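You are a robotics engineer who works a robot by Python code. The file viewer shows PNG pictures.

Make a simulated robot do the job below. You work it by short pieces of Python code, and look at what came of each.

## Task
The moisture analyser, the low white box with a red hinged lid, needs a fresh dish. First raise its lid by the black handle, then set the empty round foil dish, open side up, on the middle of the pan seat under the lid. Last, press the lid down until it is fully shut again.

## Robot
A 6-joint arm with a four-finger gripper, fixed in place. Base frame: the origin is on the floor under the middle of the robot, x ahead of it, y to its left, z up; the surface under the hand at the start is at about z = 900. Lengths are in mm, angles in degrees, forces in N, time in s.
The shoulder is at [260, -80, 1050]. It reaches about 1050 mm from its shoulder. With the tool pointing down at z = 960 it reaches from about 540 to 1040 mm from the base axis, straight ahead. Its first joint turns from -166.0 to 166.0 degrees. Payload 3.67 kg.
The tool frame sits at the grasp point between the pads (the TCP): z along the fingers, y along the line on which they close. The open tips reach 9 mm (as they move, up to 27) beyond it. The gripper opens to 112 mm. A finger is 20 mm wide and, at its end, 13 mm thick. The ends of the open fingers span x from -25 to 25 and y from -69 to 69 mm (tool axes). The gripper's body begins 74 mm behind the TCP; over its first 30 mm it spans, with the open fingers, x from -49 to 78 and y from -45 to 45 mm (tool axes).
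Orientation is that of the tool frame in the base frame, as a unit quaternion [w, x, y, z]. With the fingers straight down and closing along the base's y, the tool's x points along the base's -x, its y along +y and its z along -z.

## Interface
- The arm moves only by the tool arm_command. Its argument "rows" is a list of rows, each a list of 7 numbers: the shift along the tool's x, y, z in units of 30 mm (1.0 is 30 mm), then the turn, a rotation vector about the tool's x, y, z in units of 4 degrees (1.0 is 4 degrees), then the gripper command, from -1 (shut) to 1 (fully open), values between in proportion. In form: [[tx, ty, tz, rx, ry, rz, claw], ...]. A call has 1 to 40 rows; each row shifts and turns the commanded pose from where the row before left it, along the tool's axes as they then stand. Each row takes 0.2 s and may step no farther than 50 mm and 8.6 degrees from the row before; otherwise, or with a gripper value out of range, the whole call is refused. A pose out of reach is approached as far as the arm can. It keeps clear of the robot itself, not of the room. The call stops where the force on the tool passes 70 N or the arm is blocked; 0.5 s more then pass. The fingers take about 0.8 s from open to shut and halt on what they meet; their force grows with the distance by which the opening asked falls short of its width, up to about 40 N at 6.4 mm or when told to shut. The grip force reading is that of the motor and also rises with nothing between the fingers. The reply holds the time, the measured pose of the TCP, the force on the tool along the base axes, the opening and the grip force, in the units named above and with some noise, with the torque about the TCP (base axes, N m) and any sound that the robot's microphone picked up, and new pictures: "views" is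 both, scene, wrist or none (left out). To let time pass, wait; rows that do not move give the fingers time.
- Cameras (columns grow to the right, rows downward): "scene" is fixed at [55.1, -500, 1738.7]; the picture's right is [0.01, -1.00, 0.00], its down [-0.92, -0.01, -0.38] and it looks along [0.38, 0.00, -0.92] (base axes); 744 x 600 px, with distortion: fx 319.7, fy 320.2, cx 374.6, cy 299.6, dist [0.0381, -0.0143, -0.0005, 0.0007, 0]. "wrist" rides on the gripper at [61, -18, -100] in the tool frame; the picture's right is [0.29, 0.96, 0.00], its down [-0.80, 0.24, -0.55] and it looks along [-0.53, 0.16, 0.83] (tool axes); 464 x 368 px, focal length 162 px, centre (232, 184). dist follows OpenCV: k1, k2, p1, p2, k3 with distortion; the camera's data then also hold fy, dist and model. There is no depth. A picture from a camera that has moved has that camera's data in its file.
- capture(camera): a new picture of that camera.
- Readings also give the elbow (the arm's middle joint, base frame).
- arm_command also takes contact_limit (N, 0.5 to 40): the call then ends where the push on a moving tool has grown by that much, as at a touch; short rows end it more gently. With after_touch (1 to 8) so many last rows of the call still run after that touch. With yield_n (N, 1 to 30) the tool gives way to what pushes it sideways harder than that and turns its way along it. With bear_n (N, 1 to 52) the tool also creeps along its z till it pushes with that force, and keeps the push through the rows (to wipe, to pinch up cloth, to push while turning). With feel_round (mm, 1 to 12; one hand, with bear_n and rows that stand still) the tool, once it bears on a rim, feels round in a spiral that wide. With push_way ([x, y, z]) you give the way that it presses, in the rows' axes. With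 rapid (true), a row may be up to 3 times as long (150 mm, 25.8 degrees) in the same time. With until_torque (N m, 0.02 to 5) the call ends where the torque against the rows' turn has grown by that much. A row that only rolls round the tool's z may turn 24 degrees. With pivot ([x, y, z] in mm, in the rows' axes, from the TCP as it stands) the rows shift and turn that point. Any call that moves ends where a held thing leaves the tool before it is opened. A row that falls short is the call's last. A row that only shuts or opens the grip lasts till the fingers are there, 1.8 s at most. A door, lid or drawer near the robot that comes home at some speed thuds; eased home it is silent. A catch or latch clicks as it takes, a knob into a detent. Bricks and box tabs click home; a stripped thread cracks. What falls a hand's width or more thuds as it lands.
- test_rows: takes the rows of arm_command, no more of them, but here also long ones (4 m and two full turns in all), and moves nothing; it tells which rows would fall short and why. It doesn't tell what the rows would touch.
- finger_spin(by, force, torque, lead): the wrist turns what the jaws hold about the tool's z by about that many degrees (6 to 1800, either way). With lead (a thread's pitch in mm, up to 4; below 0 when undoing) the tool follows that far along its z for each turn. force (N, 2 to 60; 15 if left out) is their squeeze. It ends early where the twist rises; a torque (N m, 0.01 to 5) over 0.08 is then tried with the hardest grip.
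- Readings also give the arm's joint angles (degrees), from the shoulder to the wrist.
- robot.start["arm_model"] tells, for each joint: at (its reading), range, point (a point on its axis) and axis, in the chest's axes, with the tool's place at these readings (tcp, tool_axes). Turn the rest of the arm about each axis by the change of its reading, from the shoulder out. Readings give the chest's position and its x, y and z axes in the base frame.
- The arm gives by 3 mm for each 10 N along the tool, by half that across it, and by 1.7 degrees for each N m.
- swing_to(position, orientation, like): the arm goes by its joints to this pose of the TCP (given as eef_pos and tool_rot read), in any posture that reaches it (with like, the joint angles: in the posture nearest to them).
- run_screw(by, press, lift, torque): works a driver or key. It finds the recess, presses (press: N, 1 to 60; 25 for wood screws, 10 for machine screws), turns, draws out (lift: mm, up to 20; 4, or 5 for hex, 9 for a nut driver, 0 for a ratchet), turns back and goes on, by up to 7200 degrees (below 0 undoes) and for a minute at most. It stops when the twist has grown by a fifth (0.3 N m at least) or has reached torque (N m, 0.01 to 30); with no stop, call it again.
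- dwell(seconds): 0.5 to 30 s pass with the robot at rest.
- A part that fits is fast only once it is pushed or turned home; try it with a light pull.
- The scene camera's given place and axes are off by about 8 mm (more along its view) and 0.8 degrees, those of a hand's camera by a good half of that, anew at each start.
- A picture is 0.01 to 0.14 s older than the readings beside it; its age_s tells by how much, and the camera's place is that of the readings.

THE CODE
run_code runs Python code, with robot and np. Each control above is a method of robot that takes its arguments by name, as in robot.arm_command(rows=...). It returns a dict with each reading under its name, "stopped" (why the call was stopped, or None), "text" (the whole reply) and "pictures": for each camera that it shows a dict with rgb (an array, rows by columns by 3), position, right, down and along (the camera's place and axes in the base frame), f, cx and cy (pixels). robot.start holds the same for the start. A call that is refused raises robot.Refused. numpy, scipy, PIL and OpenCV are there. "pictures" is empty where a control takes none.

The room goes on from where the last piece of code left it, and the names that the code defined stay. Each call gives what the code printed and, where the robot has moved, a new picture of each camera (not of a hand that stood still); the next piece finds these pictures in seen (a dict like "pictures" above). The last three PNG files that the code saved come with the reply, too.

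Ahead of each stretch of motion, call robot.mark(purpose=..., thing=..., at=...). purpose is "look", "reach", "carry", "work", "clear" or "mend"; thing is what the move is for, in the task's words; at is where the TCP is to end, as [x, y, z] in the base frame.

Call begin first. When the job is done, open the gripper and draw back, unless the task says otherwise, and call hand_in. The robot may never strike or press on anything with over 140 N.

Request:
begin()

```text
The code runs in /workdir/runs/start0.
time_s: 0.0
eef_pos: [367.1, -463.8, 1353.8]
tool_rot: [0.0, 0.0, 1.0, 0.0]
ft_force: [0.5, 0.5, -0.2]
moment: [0.02, 0.03, 0.01]
width: 112.0
grip_force: 0.2
joint angles: [64.7, -1.2, 0.0, 79.3, 0.0, 101.9, -64.8]
elbow: [270.3, -108.0, 1474.1]
chest position: [262.0, -1.0, 1049.4]
chest axes: [[1.0, 0.0004, -0.0011], [-0.0004, 1.0, 0.0011], [0.0011, -0.0011, 1.0]]
at 0 s; pictures: scene, wrist
```

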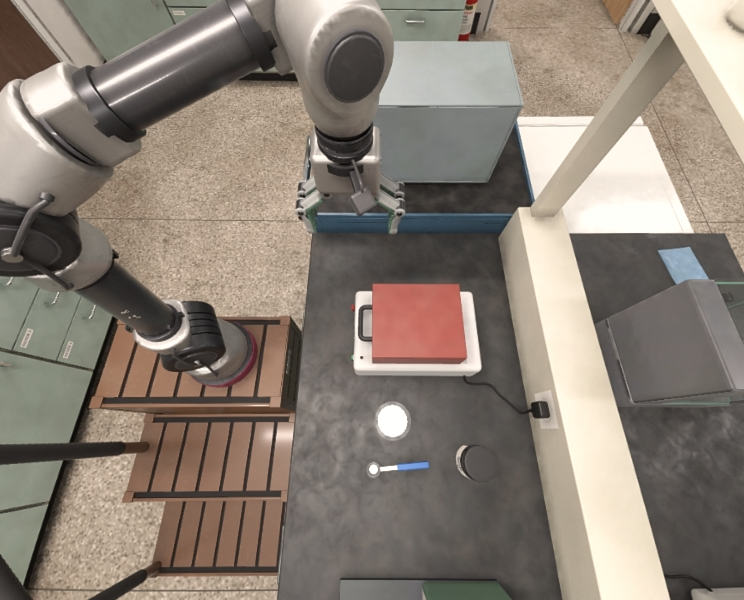

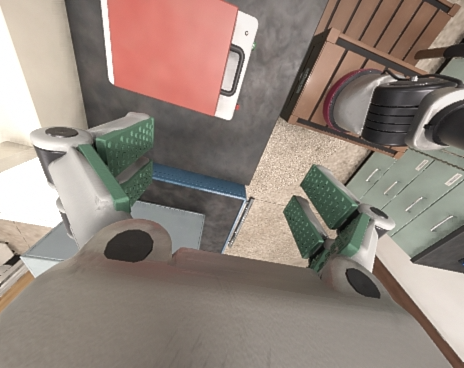

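```python
import numpy as np, cv2
from PIL import Image
s=robot.start
for k,v in s.items():
    if k!='pictures': print(k, v)
for c,p in s['pictures'].items():
    print(c,{k:v for k,v in p.items() if k!='rgb'})
def crop(p,box,sc,name):
    im=Image.fromarray(p['rgb']).crop(box)
    im=im.resize((im.width*sc,im.height*sc),Image.BICUBIC); im.save(name)
crop(s['pictures']['scene'],(330,265,510,395),6,'a.png')
crop(s['pictures']['scene'],(350,385,510,495),6,'b.png')
crop(s['pictures']['wrist'],(80,0,280,140),5,'c.png')
```

```text
stopped None
text time_s: 0.0
eef_pos: [367.1, -463.8, 1353.8]
tool_rot: [0.0, 0.0, 1.0, 0.0]
ft_force: [0.5, 0.5, -0.2]
moment: [0.02, 0.03, 0.01]
width: 112.0
grip_force: 0.2
joint angles: [64.7, -1.2, 0.0, 79.3, 0.0, 101.9, -64.8]
elbow: [270.3, -108.0, 1474.1]
chest position: [262.0, -1.0, 1049.4]
chest axes: [[1.0, 0.0004, -0.0011], [-0.0004, 1.0, 0.0011], [0.0011, -0.0011, 1.0]]
time_s 0.0
eef_pos [367.1, -463.8, 1353.8]
tool_rot [0.0, 0.0, 1.0, 0.0]
ft_force [0.5, 0.5, -0.2]
moment [0.02, 0.03, 0.01]
width 112.0
grip_force 0.2
joint angles [64.7, -1.2, 0.0, 79.3, 0.0, 101.9, -64.8]
elbow [270.3, -108.0, 1474.1]
chest position [262.0, -1.0, 1049.4]
chest axes [[1.0, 0.0004, -0.0011], [-0.0004, 1.0, 0.0011], [0.0011, -0.0011, 1.0]]
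arm_model {'at': [64.75, -1.25, 0.0, 79.31, 0.02, 101.88, -64.76], 'range': [[-164.0, 164.0], [-84.0, 118.0], [0.0, 0.0], [2.0, 147.0], [-164.0, 164.0], [-115.0, 115.0], [-172.0, 172.0]], 'point': [[-1.0, -79.0, -148.9], [-1.2, -78.8, 1.1], [-2.5, -76.2, 128.3], [11.5, -106.2, 426.0], [58.1, -205.1, 490.2], [102.4, -460.8, 543.4], [102.5, -460.9, 473.4]], 'axis': [[0.0011, -0.0011, -1.0], [0.9044, 0.4266, 0.0005], [0.0, 0.0, 0.0], [0.9044, 0.4266, 0.0005], [0.4172, -0.8847, 0.2082], [0.9044, 0.4267, 0.0008], [0.0018, -0.0018, -1.0]], 'slides': [False, False, False, False, False, False, False], 'tcp': [102.8, -461.2, 306.9], 'tool_axes': [[-1.0, -0.0003, -0.0018], [-0.0003, 1.0, -0.0018], [0.0018, -0.0018, -1.0]]}
scene {'position': array([  55.1, -500. , 1738.7]), 'right': array([ 0.0108, -0.9999,  0.    ]), 'down': array([-0.9236, -0.01  , -0.3831]), 'along': array([ 0.3831,  0.0041, -0.9237]), 'f': 319.7, 'cx': 374.6, 'cy': 299.6, 'fy': 320.2, 'dist': array([ 0.0381, -0.0143, -0.0005,  0.0007,  0.    ]), 'model': 'radial', 'age_s': 0.126}
wrist {'position': array([ 304.5, -482.6, 1453.5]), 'right': array([-2.882e-01,  9.576e-01, -5.000e-04]), 'down': array([0.7971, 0.2402, 0.554 ]), 'along': array([ 0.5306,  0.1593, -0.8325]), 'f': 161.8, 'cx': 232.0, 'cy': 184.0, 'age_s': 0.109}
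at 0 s; pictures: a.png, b.png, c.png
```

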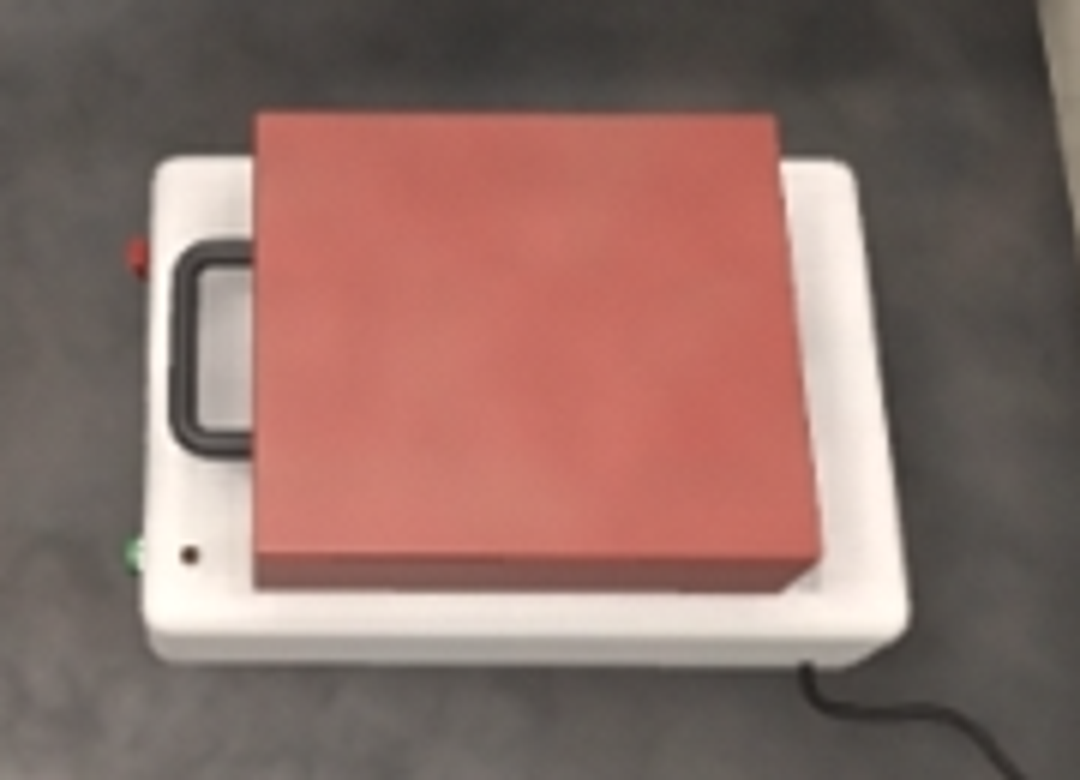

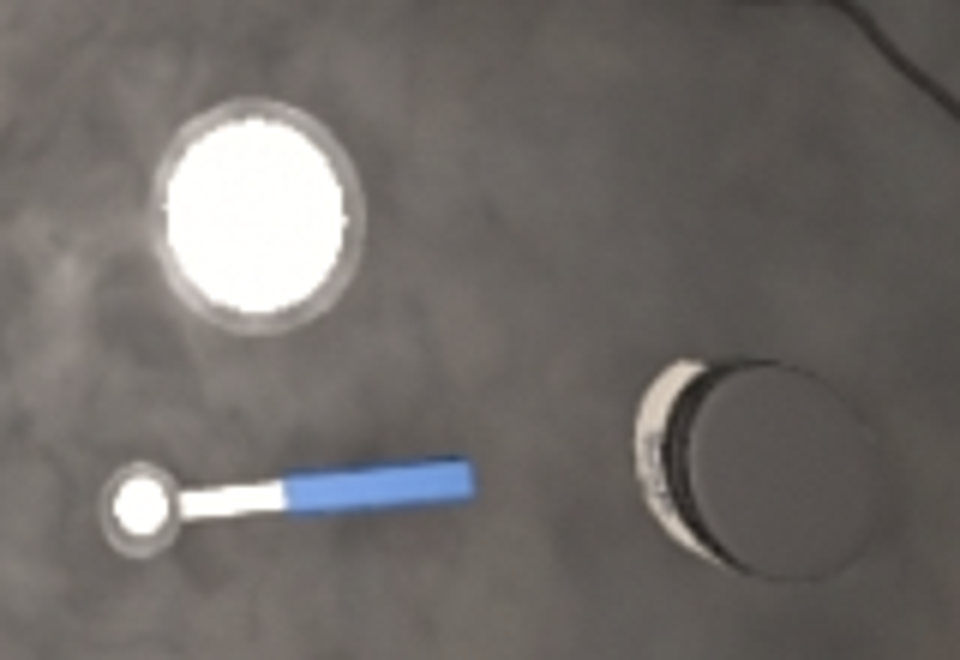

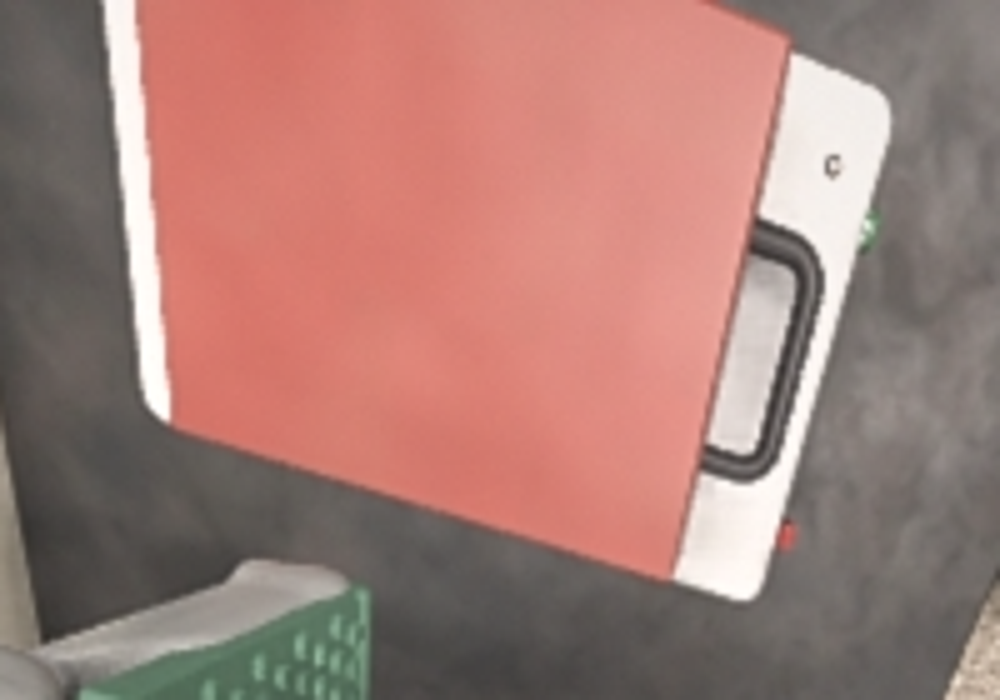

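```python
from scipy.spatial.transform import Rotation as Rot
def ray(p,u,v):
    if 'dist' in p:
        K=np.array([[p['f'],0,p['cx']],[0,p['fy'],p['cy']],[0,0,1]])
        x,y=cv2.undistortPoints(np.array([[[u,v]]],float),K,np.array(p['dist'])).ravel()
    else:
        x,y=(u-p['cx'])/p['f'],(v-p['cy'])/p['f']
    d=np.array(p['along'])+x*np.array(p['right'])+y*np.array(p['down'])
    return np.array(p['position'],float),d/np.linalg.norm(d)
def onz(p,u,v,z):
    o,d=ray(p,u,v); return o+d*(z-o[2])/d[2]
def proj(p,P):
    P=np.atleast_2d(P)-p['position']
    c=np.stack([P@p['right'],P@p['down'],P@p['along']],1)
    if 'dist' in p:
        K=np.array([[p['f'],0,p['cx']],[0,p['fy'],p['cy']],[0,0,1]])
        return cv2.projectPoints(c,np.zeros(3),np.zeros(3),K,np.array(p['dist']))[0].reshape(-1,2)
    return np.stack([p['cx']+p['f']*c[:,0]/c[:,2],p['cy']+p['f']*c[:,1]/c[:,2]],1)
def tri(*obs):
    A=np.zeros((3,3));b=np.zeros(3);rs=[ray(*o) for o in obs]
    for o,d in rs:
        M=np.eye(3)-np.outer(d,d);A+=M;b+=M@o
    P=np.linalg.solve(A,b)
    return P.round(1),[round(float(np.linalg.norm(np.cross(P-o,d))),1) for o,d in rs]
S0=s['pictures']['scene'];W0=s['pictures']['wrist']
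sa=lambda x,y:(S0,330+x/6-.5,265+y/6-.5)
sb=lambda x,y:(S0,350+x/6-.5,385+y/6-.5)
wc=lambda x,y:(W0,80+x/5-.5,y/5-.5)
for n,a,b in [('lid +x front',(256,113),(675,581)),('lid +x back',(776,116),(170,426)),('lid -x front',(256,553),(793,38)),('led',(189,554),(833,165)),('red',(135,255),(787,535)),('green',(134,553),(869,229)),('handle +x root',(252,252),(703,457)),('handle -x root',(252,445),(755,235)),('handle corner+x',(192,260),(762,463)),('handle corner-x',(190,437),(805,262)),('base c +x',(158,162),(760,597)),('base -x',(148,630),(886,97))]:
    print(n,*tri(sa(*a),wc(*b)))
print('dish',onz(*sb(258,216),900),onz(*sb(150,216),905),onz(*sb(367,216),905))
print(onz(*sa(160,662),900),onz(*sa(850,668),900))
```

```text
lid +x front [ 392.4 -495.5 1032.1] [5.2, 5.2]
lid +x back [ 377.9 -694.8 1079. ] [9.4, 9.4]
lid -x front [ 206.4 -497.2 1054.4] [4.1, 4.1]
led [ 220.7 -471.2  985.8] [5.2, 5.2]
red [ 372.4 -440.8  919.6] [6.2, 6.2]
green [ 229.9 -446.4  943.5] [5.2, 5.2]
handle +x root [ 339.  -495.4 1013.3] [6.1, 6.1]
handle -x root [ 255.9 -495.6 1020.4] [4.9, 4.9]
handle corner+x [ 334.  -469.6 1014.3] [4.4, 4.4]
handle corner-x [ 258.4 -472.4 1021.1] [5.7, 5.7]
base c +x [ 404.4 -450.   952.2] [4.2, 4.2]
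base -x [ 192.5 -456.1  976. ] [5.9, 5.9]
dish [  83.85561805 -543.41591459  900.        ] [  83.16302827 -499.41359941  905.        ] [  84.26560479 -587.27151654  905.        ]
[ 192.33556496 -450.89657516  900.        ] [ 193.64626011 -746.83175011  900.        ]
at 0 s; pictures: none, as the robot has not moved
```

```python
def q2R(q): return Rot.from_quat([q[1],q[2],q[3],q[0]]).as_matrix()
def pose(r): return np.array(r['eef_pos'],float),q2R(r['tool_rot'])
R0=q2R([0,0,1,0])
def Rx(a): return Rot.from_euler('x',a,degrees=True).as_matrix()
def Rz(a): return Rot.from_euler('z',a,degrees=True).as_matrix()
def claw(w): return float(np.clip(w/112*2-1,-1,1))
def rows_from(p,R,wps):
    rows=[]
    for (p2,R2,w) in wps:
        t=R.T@(np.array(p2)-p)/30; rv=Rot.from_matrix(R.T@R2).as_rotvec(degrees=True)/4
        rows.append([*map(float,t),*map(float,rv),claw(w)]); p,R=np.array(p2,float),R2
    return rows
def line(p,R,w,p2,R2,w2,step=30,astep=6,n=None):
    p=np.array(p,float);p2=np.array(p2,float)
    rv=Rot.from_matrix(R.T@R2).as_rotvec()
    if n is None: n=int(max(1,np.ceil(np.linalg.norm(p2-p)/step),np.ceil(np.degrees(np.linalg.norm(rv))/astep)))
    return [(p+(p2-p)*i/n,R@Rot.from_rotvec(rv*i/n).as_matrix(),w+(w2-w)*i/n) for i in range(1,n+1)]
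def show(r):
    print({k:r.get(k) for k in ['stopped','time_s','eef_pos','tool_rot','ft_force','moment','width','grip_force','joint angles']})
p0,_=pose(s)
bar=np.array([297,-470,1015.])
for tilt in [20,25,30,35]:
    Rg=Rx(-tilt)@R0
    wps=line(p0,R0,112,bar-110*Rg[:,2],Rg,40)
    wps+=line(*wps[-1],bar-15*Rg[:,2],Rg,40)
    print(tilt,Rg[:,2],robot.test_rows(rows=rows_from(p0,R0,wps))['text'])
def avgcap(cam,n=6):
    ps=[robot.capture(camera=cam)['pictures'][cam] for i in range(n)]
    p=dict(ps[0]); p['rgb']=np.mean([q['rgb'].astype(float) for q in ps],0).round().astype(np.uint8)
    for k in ['position','right','down','along']: p[k]=np.mean([q[k] for q in ps],0)
    print(cam,[q['position'].tolist() for q in ps][:3])
    return p
S0=avgcap('scene');W0=avgcap('wrist')
crop(S0,(280,120,430,250),6,'a.png')
crop(W0,(0,0,464,368),2,'b.png')
```

```text
20 [ 0.         -0.34202014 -0.93969262] every row is in reach
25 [ 0.         -0.42261826 -0.90630779] every row is in reach
30 [ 0.        -0.5       -0.8660254] would fall short: row 10, 11, 12, 13 (row 10: joint 3 at its end (1 is at the shoulder); short by 8.0 mm and 0.0 degrees; no clear posture reaches the last pose from here; it does with the tool turned by [-15.0, 0.0, 0.0] degrees about the base axes)
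35 [ 0.         -0.57357644 -0.81915204] would fall short: row 9, 10, 11, 12, 13 (row 9: joint 3 at its end (1 is at the shoulder); short by 19.0 mm and 3.0 degrees; no clear posture reaches the last pose from here; it does with the tool turned by [0.0, 12.0, -9.0] degrees about the base axes)
scene [[55.1, -500.0, 1738.7], [55.1, -500.0, 1738.7], [55.1, -500.0, 1738.7]]
wrist [[304.5, -482.6, 1453.5], [304.5, -482.6, 1453.5], [304.5, -482.6, 1453.5]]
at 0 s; pictures: scene, wrist, a.png, b.png
```

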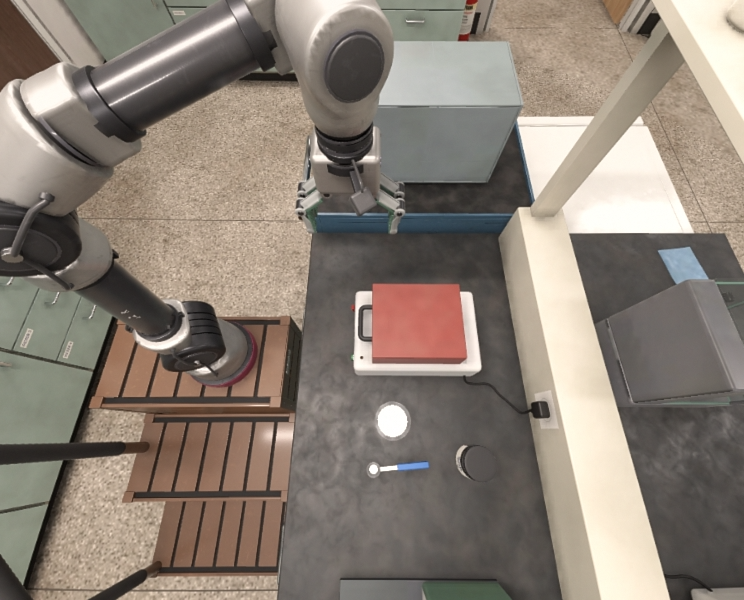

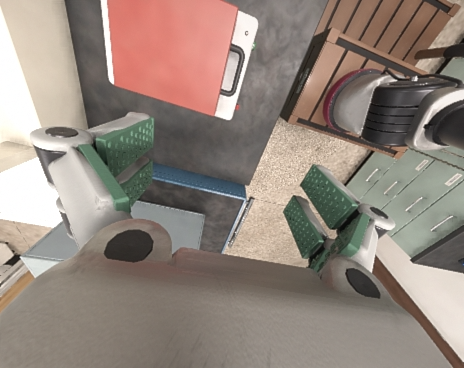

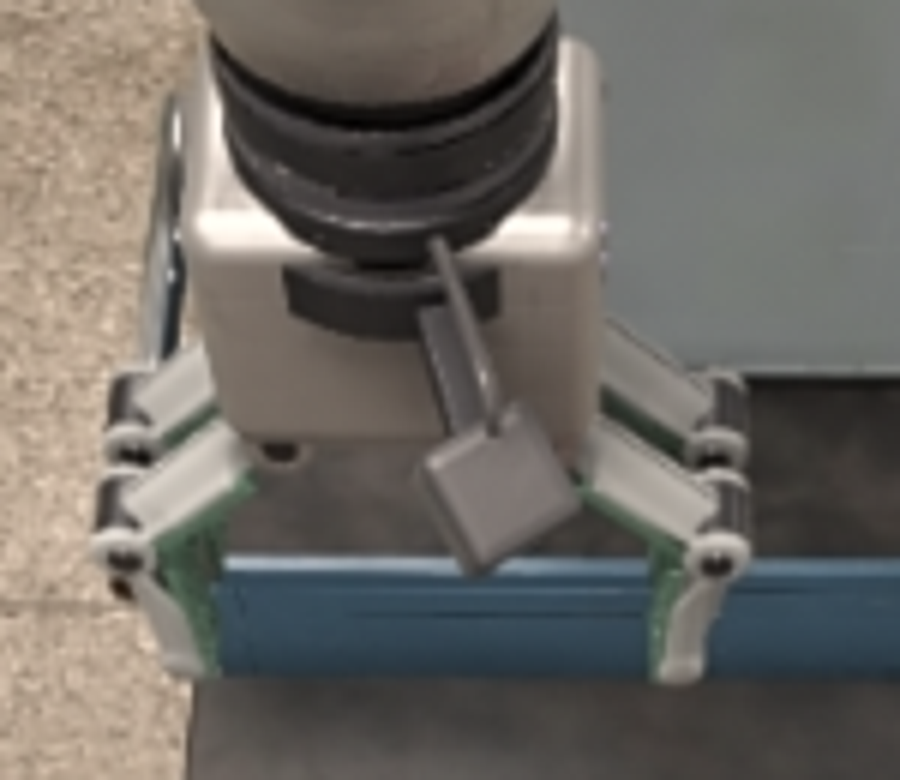

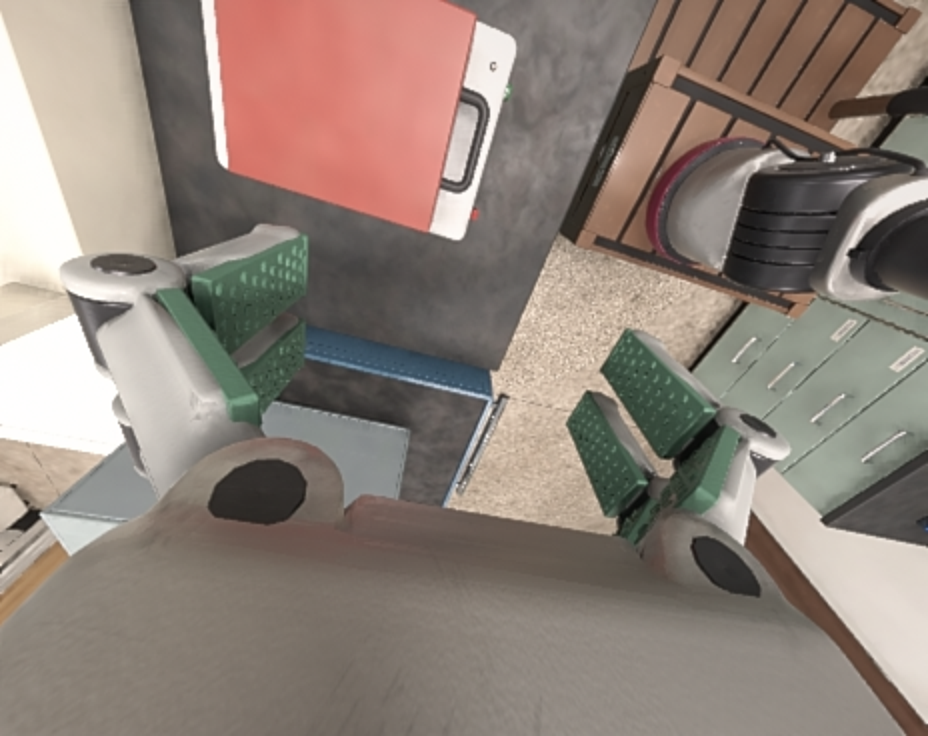

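```python
Rg=Rx(-24)@R0
pre=np.array([297,-436,1108.])
wps=line(p0,R0,112,pre,Rg,36,n=8)
robot.mark(purpose='reach',thing='black handle of the lid',at=pre.tolist())
rows=rows_from(p0,R0,wps)
r1=robot.arm_command(rows=rows[:5]); show(r1)
W1=avgcap('wrist',4);S1=avgcap('scene',4)
r=robot.arm_command(rows=rows[5:]); show(r); r2=r
W2=avgcap('wrist');S2=avgcap('scene')
crop(W1,(0,0,464,368),3,'a.png');crop(W2,(0,0,464,368),3,'b.png');crop(S2,(280,220,500,400),5,'c.png')
```

```text
{'stopped': None, 'time_s': 1.6, 'eef_pos': [322.8, -446.8, 1199.5], 'tool_rot': [0.001, -0.001, 0.992, -0.129], 'ft_force': [0.2, -0.3, -0.6], 'moment': [0.02, 0.02, 0.02], 'width': 64.9, 'grip_force': 0.0, 'joint angles': [66.2, -15.3, 0.0, 118.6, -6.5, 63.1, -64.0]}
wrist [[259.7, -439.2, 1301.2], [259.7, -439.2, 1301.2], [259.7, -439.2, 1301.2]]
scene [[55.1, -500.0, 1738.7], [55.1, -500.0, 1738.7], [55.1, -500.0, 1738.7]]
{'stopped': None, 'time_s': 3.5, 'eef_pos': [294.2, -438.5, 1110.2], 'tool_rot': [0.0, -0.002, 0.978, -0.208], 'ft_force': [-0.1, -0.9, -1.7], 'moment': [0.03, 0.01, 0.02], 'width': 35.9, 'grip_force': 0.0, 'joint angles': [68.3, -19.0, 0.0, 138.5, -13.8, 38.7, -59.4]}
wrist [[231.6, -414.3, 1209.7], [231.6, -414.3, 1209.7], [231.6, -414.3, 1209.7]]
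scene [[55.1, -500.0, 1738.7], [55.1, -500.0, 1738.7], [55.1, -500.0, 1738.7]]
at 4 s; pictures: scene, wrist, a.png, b.png, c.png
```

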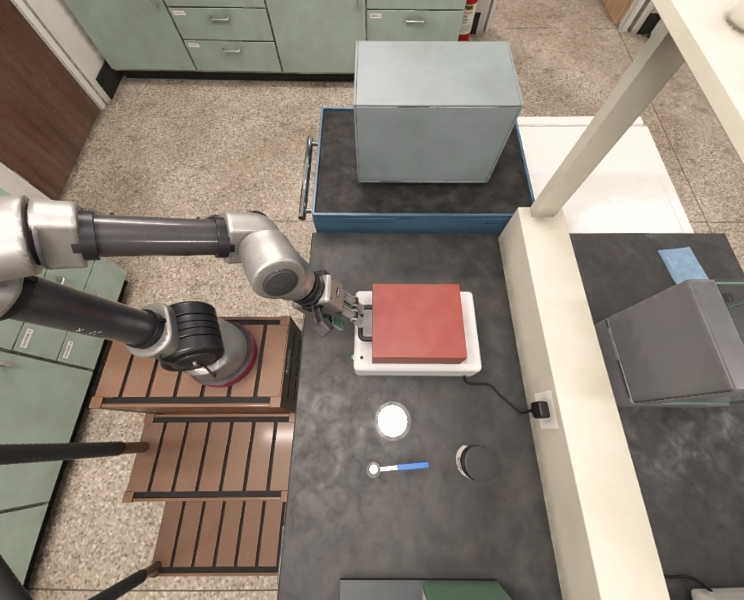

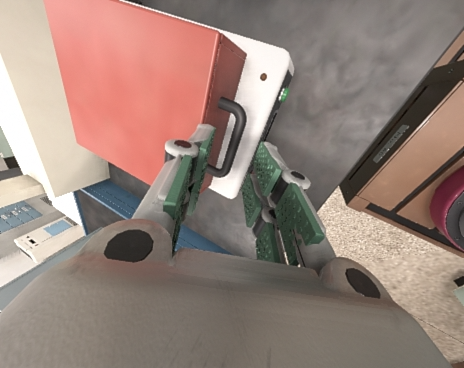

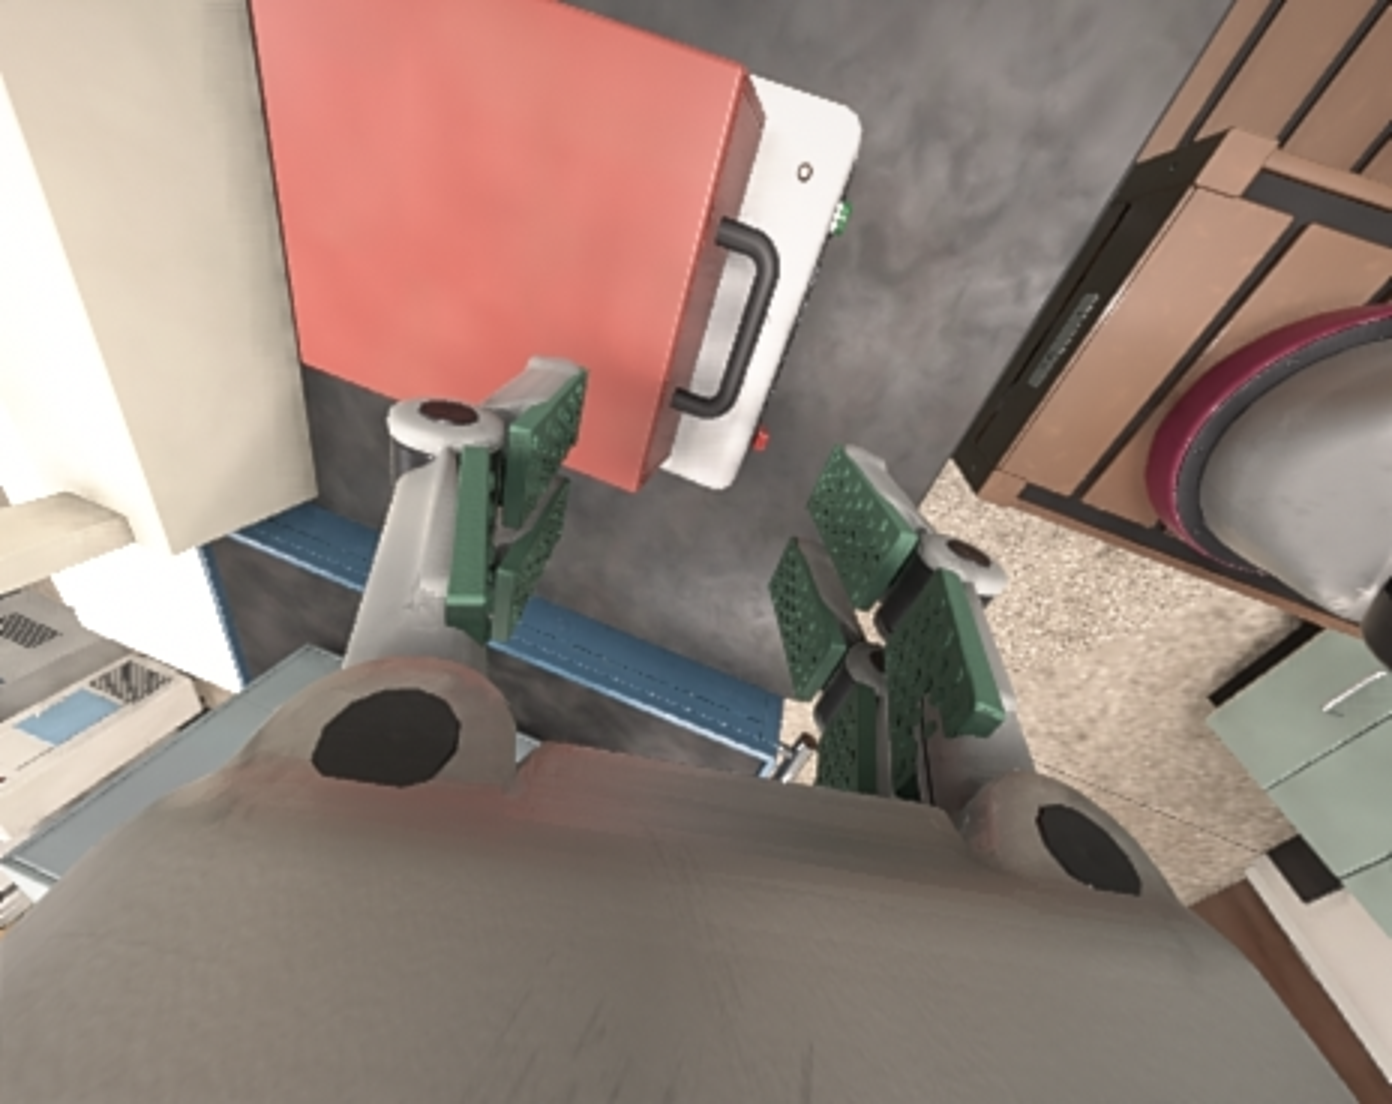

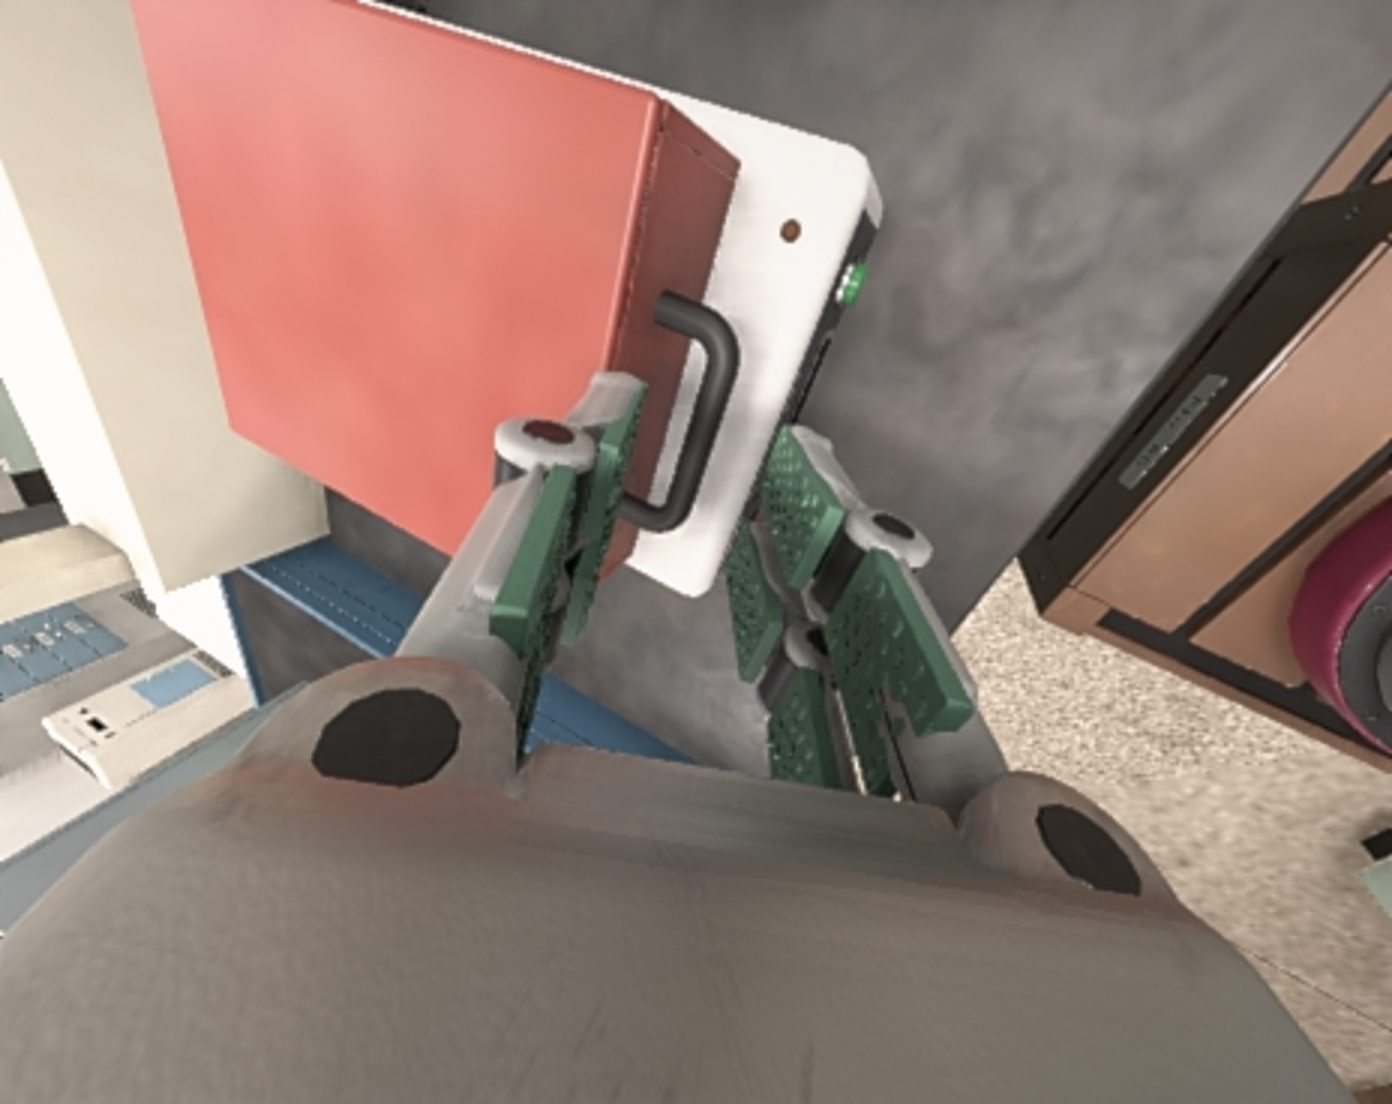

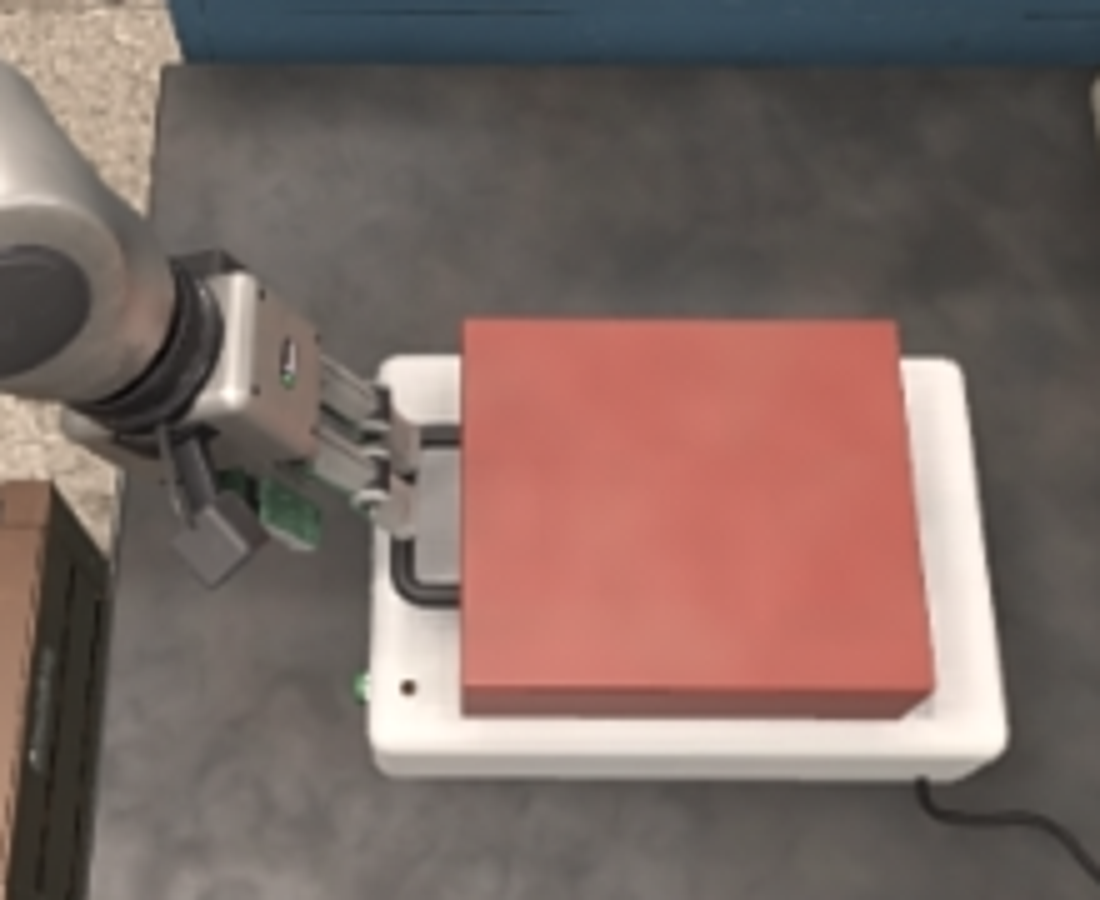

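```python
crop(W0,(190,0,280,130),9,'a.png');crop(W1,(195,10,300,175),7,'b.png');crop(W2,(190,20,305,210),6,'c.png')
```

```text
at 4 s; pictures: a.png, b.png, c.png
```

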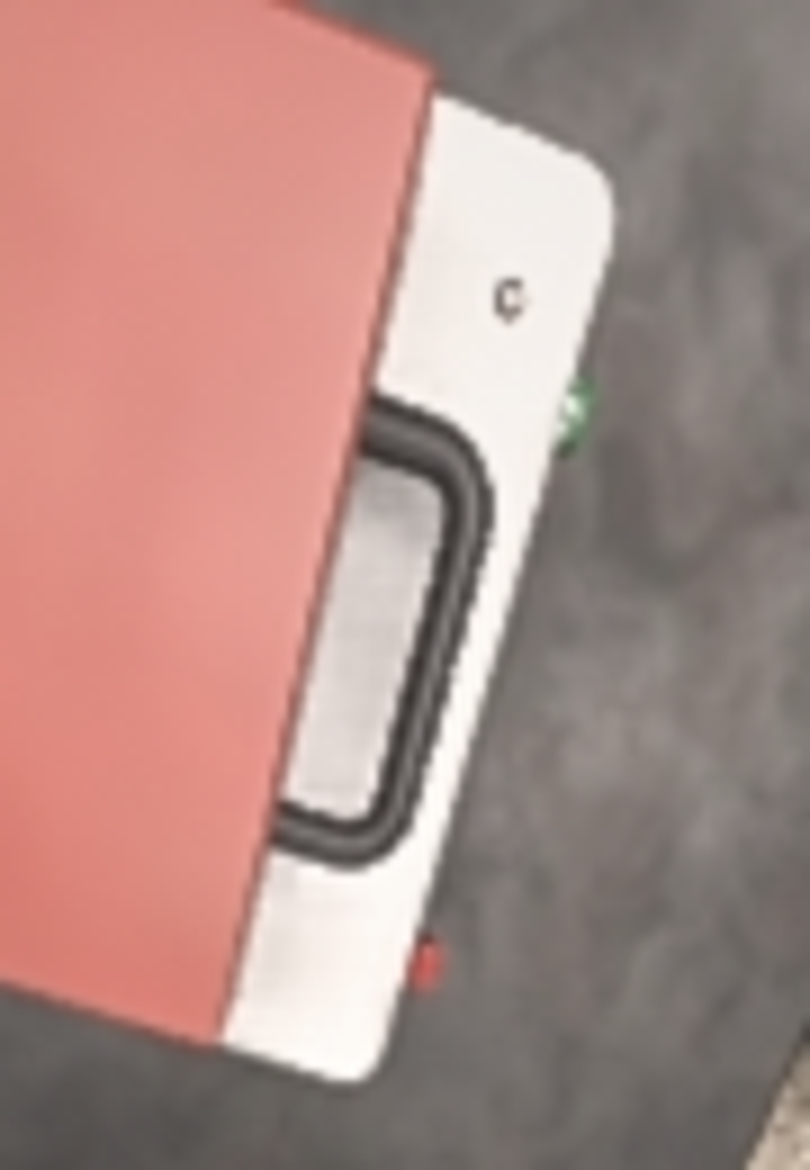

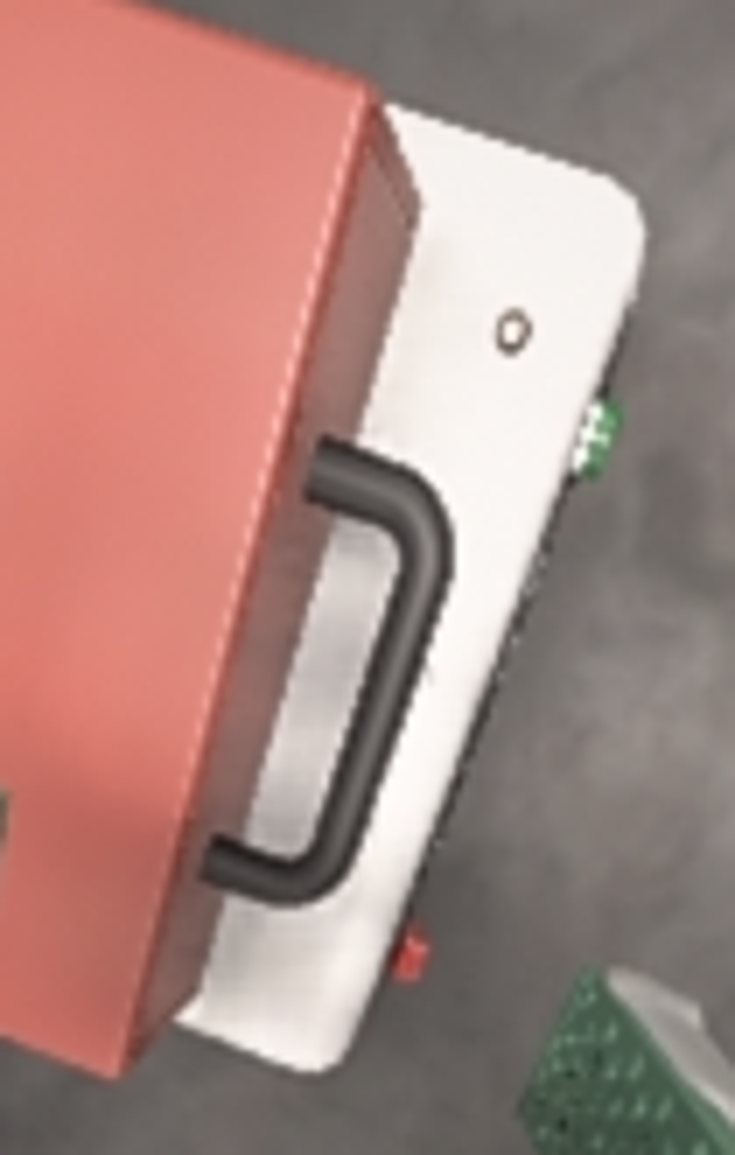

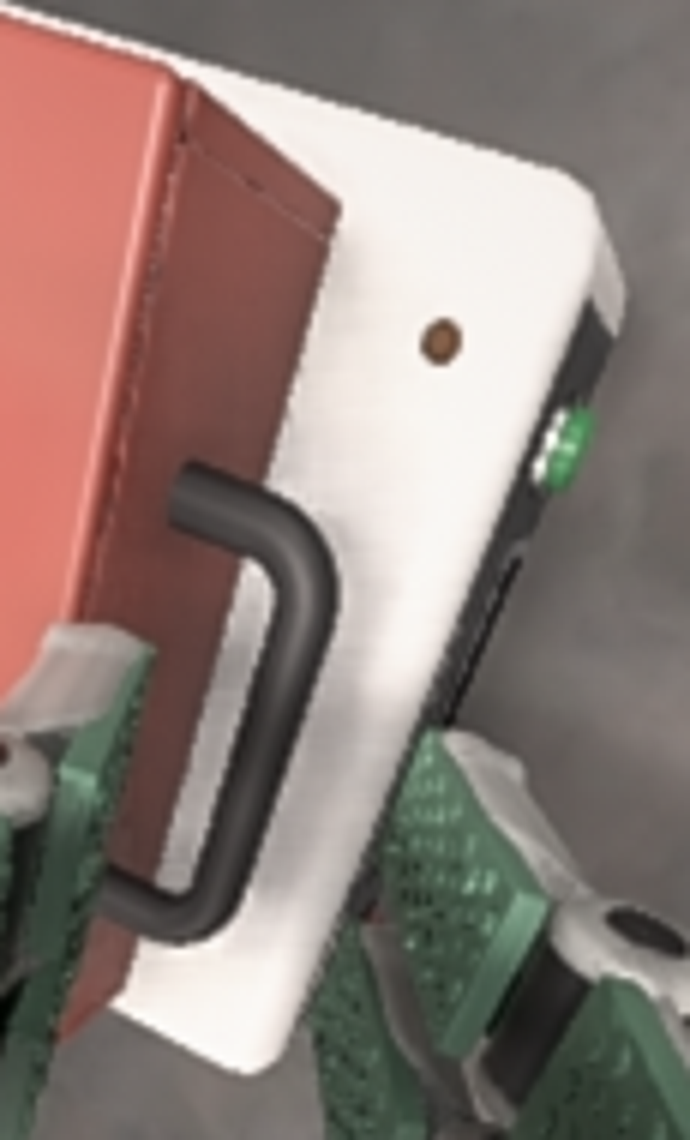

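```python
from scipy.optimize import least_squares
def corr(p,c):
    M=np.stack([p['right'],p['down'],p['along']],1)
    U,_,Vt=np.linalg.svd(M);M=U@Vt
    M2=M@Rot.from_rotvec(np.radians(c[3:6])).as_matrix()
    q=dict(p);q['position']=np.array(p['position'])+M@c[:3];q['right'],q['down'],q['along']=M2.T
    return q
f0=lambda x,y:('W0',190+x/9,y/9)
f1=lambda x,y:('W1',195+x/7,10+y/7)
f2=lambda x,y:('W2',190+x/6,20+y/6)
g0=lambda x,y:('W0',x/2,y/2)
g1=lambda x,y:('W1',x/3,y/3)
g2=lambda x,y:('W2',x/3,y/3)
fs=lambda x,y:('S',330+x/6,265+y/6)
gs=lambda x,y:('S',280+x/5,220+y/5)
cams={'W0':W0,'W1':W1,'W2':W2,'S':S0}
obs={
 'tfm':[f0(437,68),f1(373,86),f2(176,68),fs(255,554)],
 'tfp':[f0(214,1051),f1(118,1082),fs(255,113)],
 'tbp':[('W0',80+170/5,427/5),g1(301,362),g2(230,428),fs(776,116)],
 'tbm':[fs(823,557)],
 'bfm':[f1(423,207),f2(343,207),fs(255,590)],
 'bbm':[fs(782,592)],
 'led':[f0(511,299),f1(513,332),f2(441,342),fs(189,554)],
 'hrm':[f1(316,468),f2(180,494)],
 'hrp':[f1(211,857)],
 'red':[f0(427,964),f1(410,957),fs(136,257)],
 'green':[f0(574,415),f1(598,438),f2(565,447),fs(135,553)],
 'tc':[g0(499,371),gs(164,66)],
 'ledge':[g1(172,553),g2(166,591),('S',517.5,207.5)],
 'ledgeb':[g1(317,497),g2(329,534),('S',499.5,235.5)],
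}
barobs=[f0(466,530),f0(432,660),f0(400,780),f1(423,580),f1(382,700),f1(345,820),f2(304,620),f2(265,740),f2(228,850),fs(186,300),fs(185,400)]
legm=[f0(390,428),f1(360,482),f2(230,510),fs(230,445)]
legp=[f0(300,830),f1(250,872),f2(130,900),fs(230,252)]
free=['led','red','green','tc','ledge','ledgeb']
init=dict(led=[220,-470,970],red=[370,-445,930],green=[230,-445,930],tc=[620,-320,900],ledge=[620,-880,1020],ledgeb=[620,-880,900])
def model(x):
    cx,yf,yaw,a,D,zt,zb,h,e,zh=x[12:22]
    T=lambda u,v,z:np.array([cx,yf,0])+Rz(yaw)@np.array([u,v,z])
    P=dict(tfm=T(-a,0,zt),tfp=T(a,0,zt),tbp=T(a,-D,zt),tbm=T(-a,-D,zt),bfm=T(-a,0,zb),bbm=T(-a,-D,zb),hrm=T(-h,0,zh),hrp=T(h,0,zh),cm=T(-h,e,zh),cp=T(h,e,zh))
    for i,n in enumerate(free):P[n]=x[22+3*i:25+3*i]
    return P
def dline(c,A,B,u,v):
    a,b=proj(c,[A,B]);d=(b-a)/np.linalg.norm(b-a);return d[0]*(v-a[1])-d[1]*(u-a[0])
def res(x,verbose=False):
    P=model(x);n0=22+3*len(free)
    C={k:corr(p,x[6:12] if k=='S' else x[0:6]+x[n0+6*i:n0+6*i+6]) for i,(k,p) in enumerate(cams.items())}
    out=[]
    for n,ol in obs.items():
        for c,u,v in ol:
            e=proj(C[c],P[n])[0]-[u,v];out+=list(e/0.5)
            if verbose:print(n,c,e.round(1))
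    for ol,A,B in[(barobs,'cm','cp'),(legm,'hrm','cm'),(legp,'hrp','cp')]:
        for c,u,v in ol:
            e=dline(C[c],P[A],P[B],u,v);out.append(e/0.5)
            if verbose:print(A,B,c,round(e,1))
    out+=list(x[0:3]/2.5)+list(x[3:6]/0.35)+list(x[6:9]/[5,5,8])+list(x[9:12]/0.6)
    out+=list(x[n0:]/np.tile([1,1,1,.15,.15,.15],3))
    out+=[(P['tc'][2]-900)/4,(P['ledgeb'][2]-P['tc'][2])/1]
    return np.array(out)
x0=np.r_[np.zeros(12),297,-495,0,93,210,1040,970,41,27,1015,np.concatenate([init[n] for n in free]),np.zeros(18)]
sol=least_squares(res,x0,loss='soft_l1');X=sol.x;res(X,True)
sd=np.sqrt(np.diag(np.linalg.inv(sol.jac.T@sol.jac)))
np.set_printoptions(suppress=True,linewidth=150)
print(X[:12].round(2),sd[:12].round(2));print(X[12:22].round(1),sd[12:22].round(1));print({k:v.round(1) for k,v in model(X).items()});print(X[-18:].round(2))
```

```text
tfm W0 [-0.1 -0.2]
tfm W1 [ 0.2 -0.1]
tfm W2 [0.  0.2]
tfm S [-0.3 -0.1]
tfp W0 [ 0.3 -0.4]
tfp W1 [-0.2 -0.1]
tfp S [ 0.  -0.1]
tbp W0 [-0.  -0.1]
tbp W1 [ 0.2 -0.3]
tbp W2 [0.  0.2]
tbp S [ 0.  -0.5]
tbm S [ 0.5 -0.3]
bfm W1 [ 0.2 -0. ]
bfm W2 [-0.1 -0.1]
bfm S [-0.2  0.1]
bbm S [-0.3  0. ]
led W0 [0.1 0.1]
led W1 [0.2 0.1]
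led W2 [-0.1 -0.1]
led S [0.2 0. ]
hrm W1 [-0.4 -0.1]
hrm W2 [ 0.6 -0.4]
hrp W1 [-0.7 -0.1]
red W0 [ 0. -0.]
red W1 [ 0.3 -0. ]
red S [ 0.4 -0.2]
green W0 [ 0.  -0.3]
green W1 [0.2 0.2]
green W2 [-0.1  0.1]
green S [0.3 0.1]
tc W0 [-0.5 -0. ]
tc S [-0.3  0.1]
ledge W1 [0.2 0.3]
ledge W2 [-0.1  0. ]
ledge S [0.2 0.3]
ledgeb W1 [-0.1  0.1]
ledgeb W2 [0.1 0. ]
ledgeb S [0.1 0.2]
cm cp W0 0.1
cm cp W0 0.1
cm cp W0 0.1
cm cp W1 0.0
cm cp W1 0.1
cm cp W1 -0.3
cm cp W2 -0.3
cm cp W2 -0.2
cm cp W2 0.1
cm cp S 0.2
cm cp S 0.3
hrm cm W0 -0.4
hrm cm W1 -0.3
hrm cm W2 -0.1
hrm cm S 0.1
hrp cp W0 -0.2
hrp cp W1 -0.1
hrp cp W2 0.1
hrp cp S 0.2
[  1.1   -1.86   1.86  -0.     0.35   0.16   0.33  -7.56 -19.74   0.07   0.3    0.35] [2.6  3.28 3.05 0.24 0.25 0.31 3.85 5.03 6.31 0.32 0.32 0.35]
[ 296.3 -496.2    0.1   88.9  208.4 1064.3  997.4   40.    28.  1034.4] [3.6 2.8 0.4 0.8 1.9 2.8 3.3 0.4 0.5 3. ]
{'tfm': array([ 207.4, -496.3, 1064.3]), 'tfp': array([ 385.2, -496. , 1064.3]), 'tbp': array([ 385.6, -704.4, 1064.3]), 'tbm': array([ 207.9, -704.8, 1064.3]), 'bfm': array([ 207.4, -496.3,  997.4]), 'bbm': array([ 207.9, -704.8,  997.4]), 'hrm': array([ 256.3, -496.2, 1034.4]), 'hrp': array([ 336.4, -496.1, 1034.4]), 'cm': array([ 256.2, -468.2, 1034.4]), 'cp': array([ 336.3, -468. , 1034.4]), 'led': array([ 221.6, -470.6,  997.9]), 'red': array([ 365.6, -443.2,  955.4]), 'green': array([ 230.3, -446.9,  959.4]), 'tc': array([ 638.4, -303.7,  901.4]), 'ledge': array([ 621.8, -888.3, 1047.3]), 'ledgeb': array([ 631.1, -894.2,  901.4])}
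[ 0.32 -0.36 -0.16  0.08  0.    0.07  0.15  0.15 -0.11 -0.04  0.07  0.05 -0.31 -0.05  0.58 -0.03 -0.02 -0.09]
at 4 s; pictures: none, as the robot has not moved
```

```python
def toolcam(p,r,c=None):
    if c is not None:p=corr(p,c)
    pp,R=pose(r);q=dict(p);q['position']=R.T@(p['position']-pp)
    for k in['right','down','along']:q[k]=R.T@p[k]
    return q
def onx(p,u,v,x):
    o,d=ray(p,u,v);return (o+d*(x-o[0])/d[0]).round(1)
for W,rr,pts in[(W0,s,[(307/2,236/2,25),(628/2,329/2,25),(306/2,289/2,5),(600/2,370/2,5),(305/2,320/2,-5),(587/2,392/2,-5),(567/2,422/2,-25),(124/2,264/2,25),(760/2,423/2,25)]),(W1,r1,[(586/3,370/3,25),(838/3,447/3,25),(807/3,506/3,5),(793/3,538/3,-5),(769/3,585/3,-25),(448/3,411/3,25),(969/3,553/3,25),(387/3,420/3,23)]),(W2,r2,[(648/3,385/3,25),(786/3,427/3,25),(597/3,374/3,23),(548/3,432/3,25),(893/3,527/3,25),(495/3,440/3,23),(932/3,548/3,23)])]:
    for c in[None,X[:6]]:
        T=toolcam(W,rr,c);print(rr['width'],T['position'].round(1),[onx(T,*a).tolist() for a in pts])
C2=corr(W2,X[:6])
print('bar dia',np.linalg.norm(onz(C2,190+236/6,20+730/6,1034.4)-onz(C2,190+297/6,20+750/6,1034.4)))
```

```text
112.0 [ 62.6 -18.8 -99.7] [[25.0, -62.7, 15.5], [25.0, 61.4, 17.5], [5.0, -63.1, 17.2], [5.0, 59.5, 15.6], [-5.0, -61.1, 11.9], [-5.0, 57.4, 11.7], [-25.0, 58.4, 13.7], [25.0, -79.0, -33.9], [25.0, 81.7, -30.7]]
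112.0 [ 63.4 -17.9 -97.1] [[25.0, -62.2, 21.5], [25.0, 65.5, 23.2], [5.0, -62.2, 22.2], [5.0, 62.7, 20.0], [-5.0, -60.0, 16.5], [-5.0, 60.3, 15.8], [-25.0, 61.1, 17.4], [25.0, -79.0, -29.3], [25.0, 85.9, -26.7]]
64.9 [  62.9  -18.6 -100.4] [[25.0, -37.6, 32.6], [25.0, 35.0, 31.8], [5.0, 34.2, 31.6], [-5.0, 33.2, 27.9], [-25.0, 33.2, 28.9], [25.0, -52.7, -16.0], [25.0, 53.0, -15.0], [23.0, -60.1, -21.5]]
64.9 [ 63.7 -17.7 -97.8] [[25.0, -36.3, 39.0], [25.0, 38.4, 38.1], [5.0, 37.1, 36.5], [-5.0, 35.9, 32.4], [-25.0, 35.7, 33.0], [25.0, -52.0, -11.0], [25.0, 56.5, -10.4], [23.0, -59.6, -16.8]]
35.9 [  62.6  -18.1 -100.8] [[25.0, -20.7, 34.0], [25.0, 19.6, 33.7], [23.0, -34.8, 37.1], [25.0, -35.4, -14.4], [25.0, 35.6, -14.1], [23.0, -43.1, -19.2], [23.0, 45.8, -14.7]]
35.9 [ 63.4 -17.2 -98.2] [[25.0, -18.9, 40.5], [25.0, 22.5, 40.1], [23.0, -33.4, 43.5], [25.0, -34.3, -9.4], [25.0, 38.6, -9.4], [23.0, -42.3, -14.5], [23.0, 48.9, -10.2]]
bar dia 12.796475062125102
at 4 s; pictures: none, as the robot has not moved
```

```python
crop(W0,(80,100,380,280),5,'a.png');crop(W1,(150,105,330,245),7,'b.png');crop(W2,(155,110,320,240),7,'c.png')
```

```text
at 4 s; pictures: a.png, b.png, c.png
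```

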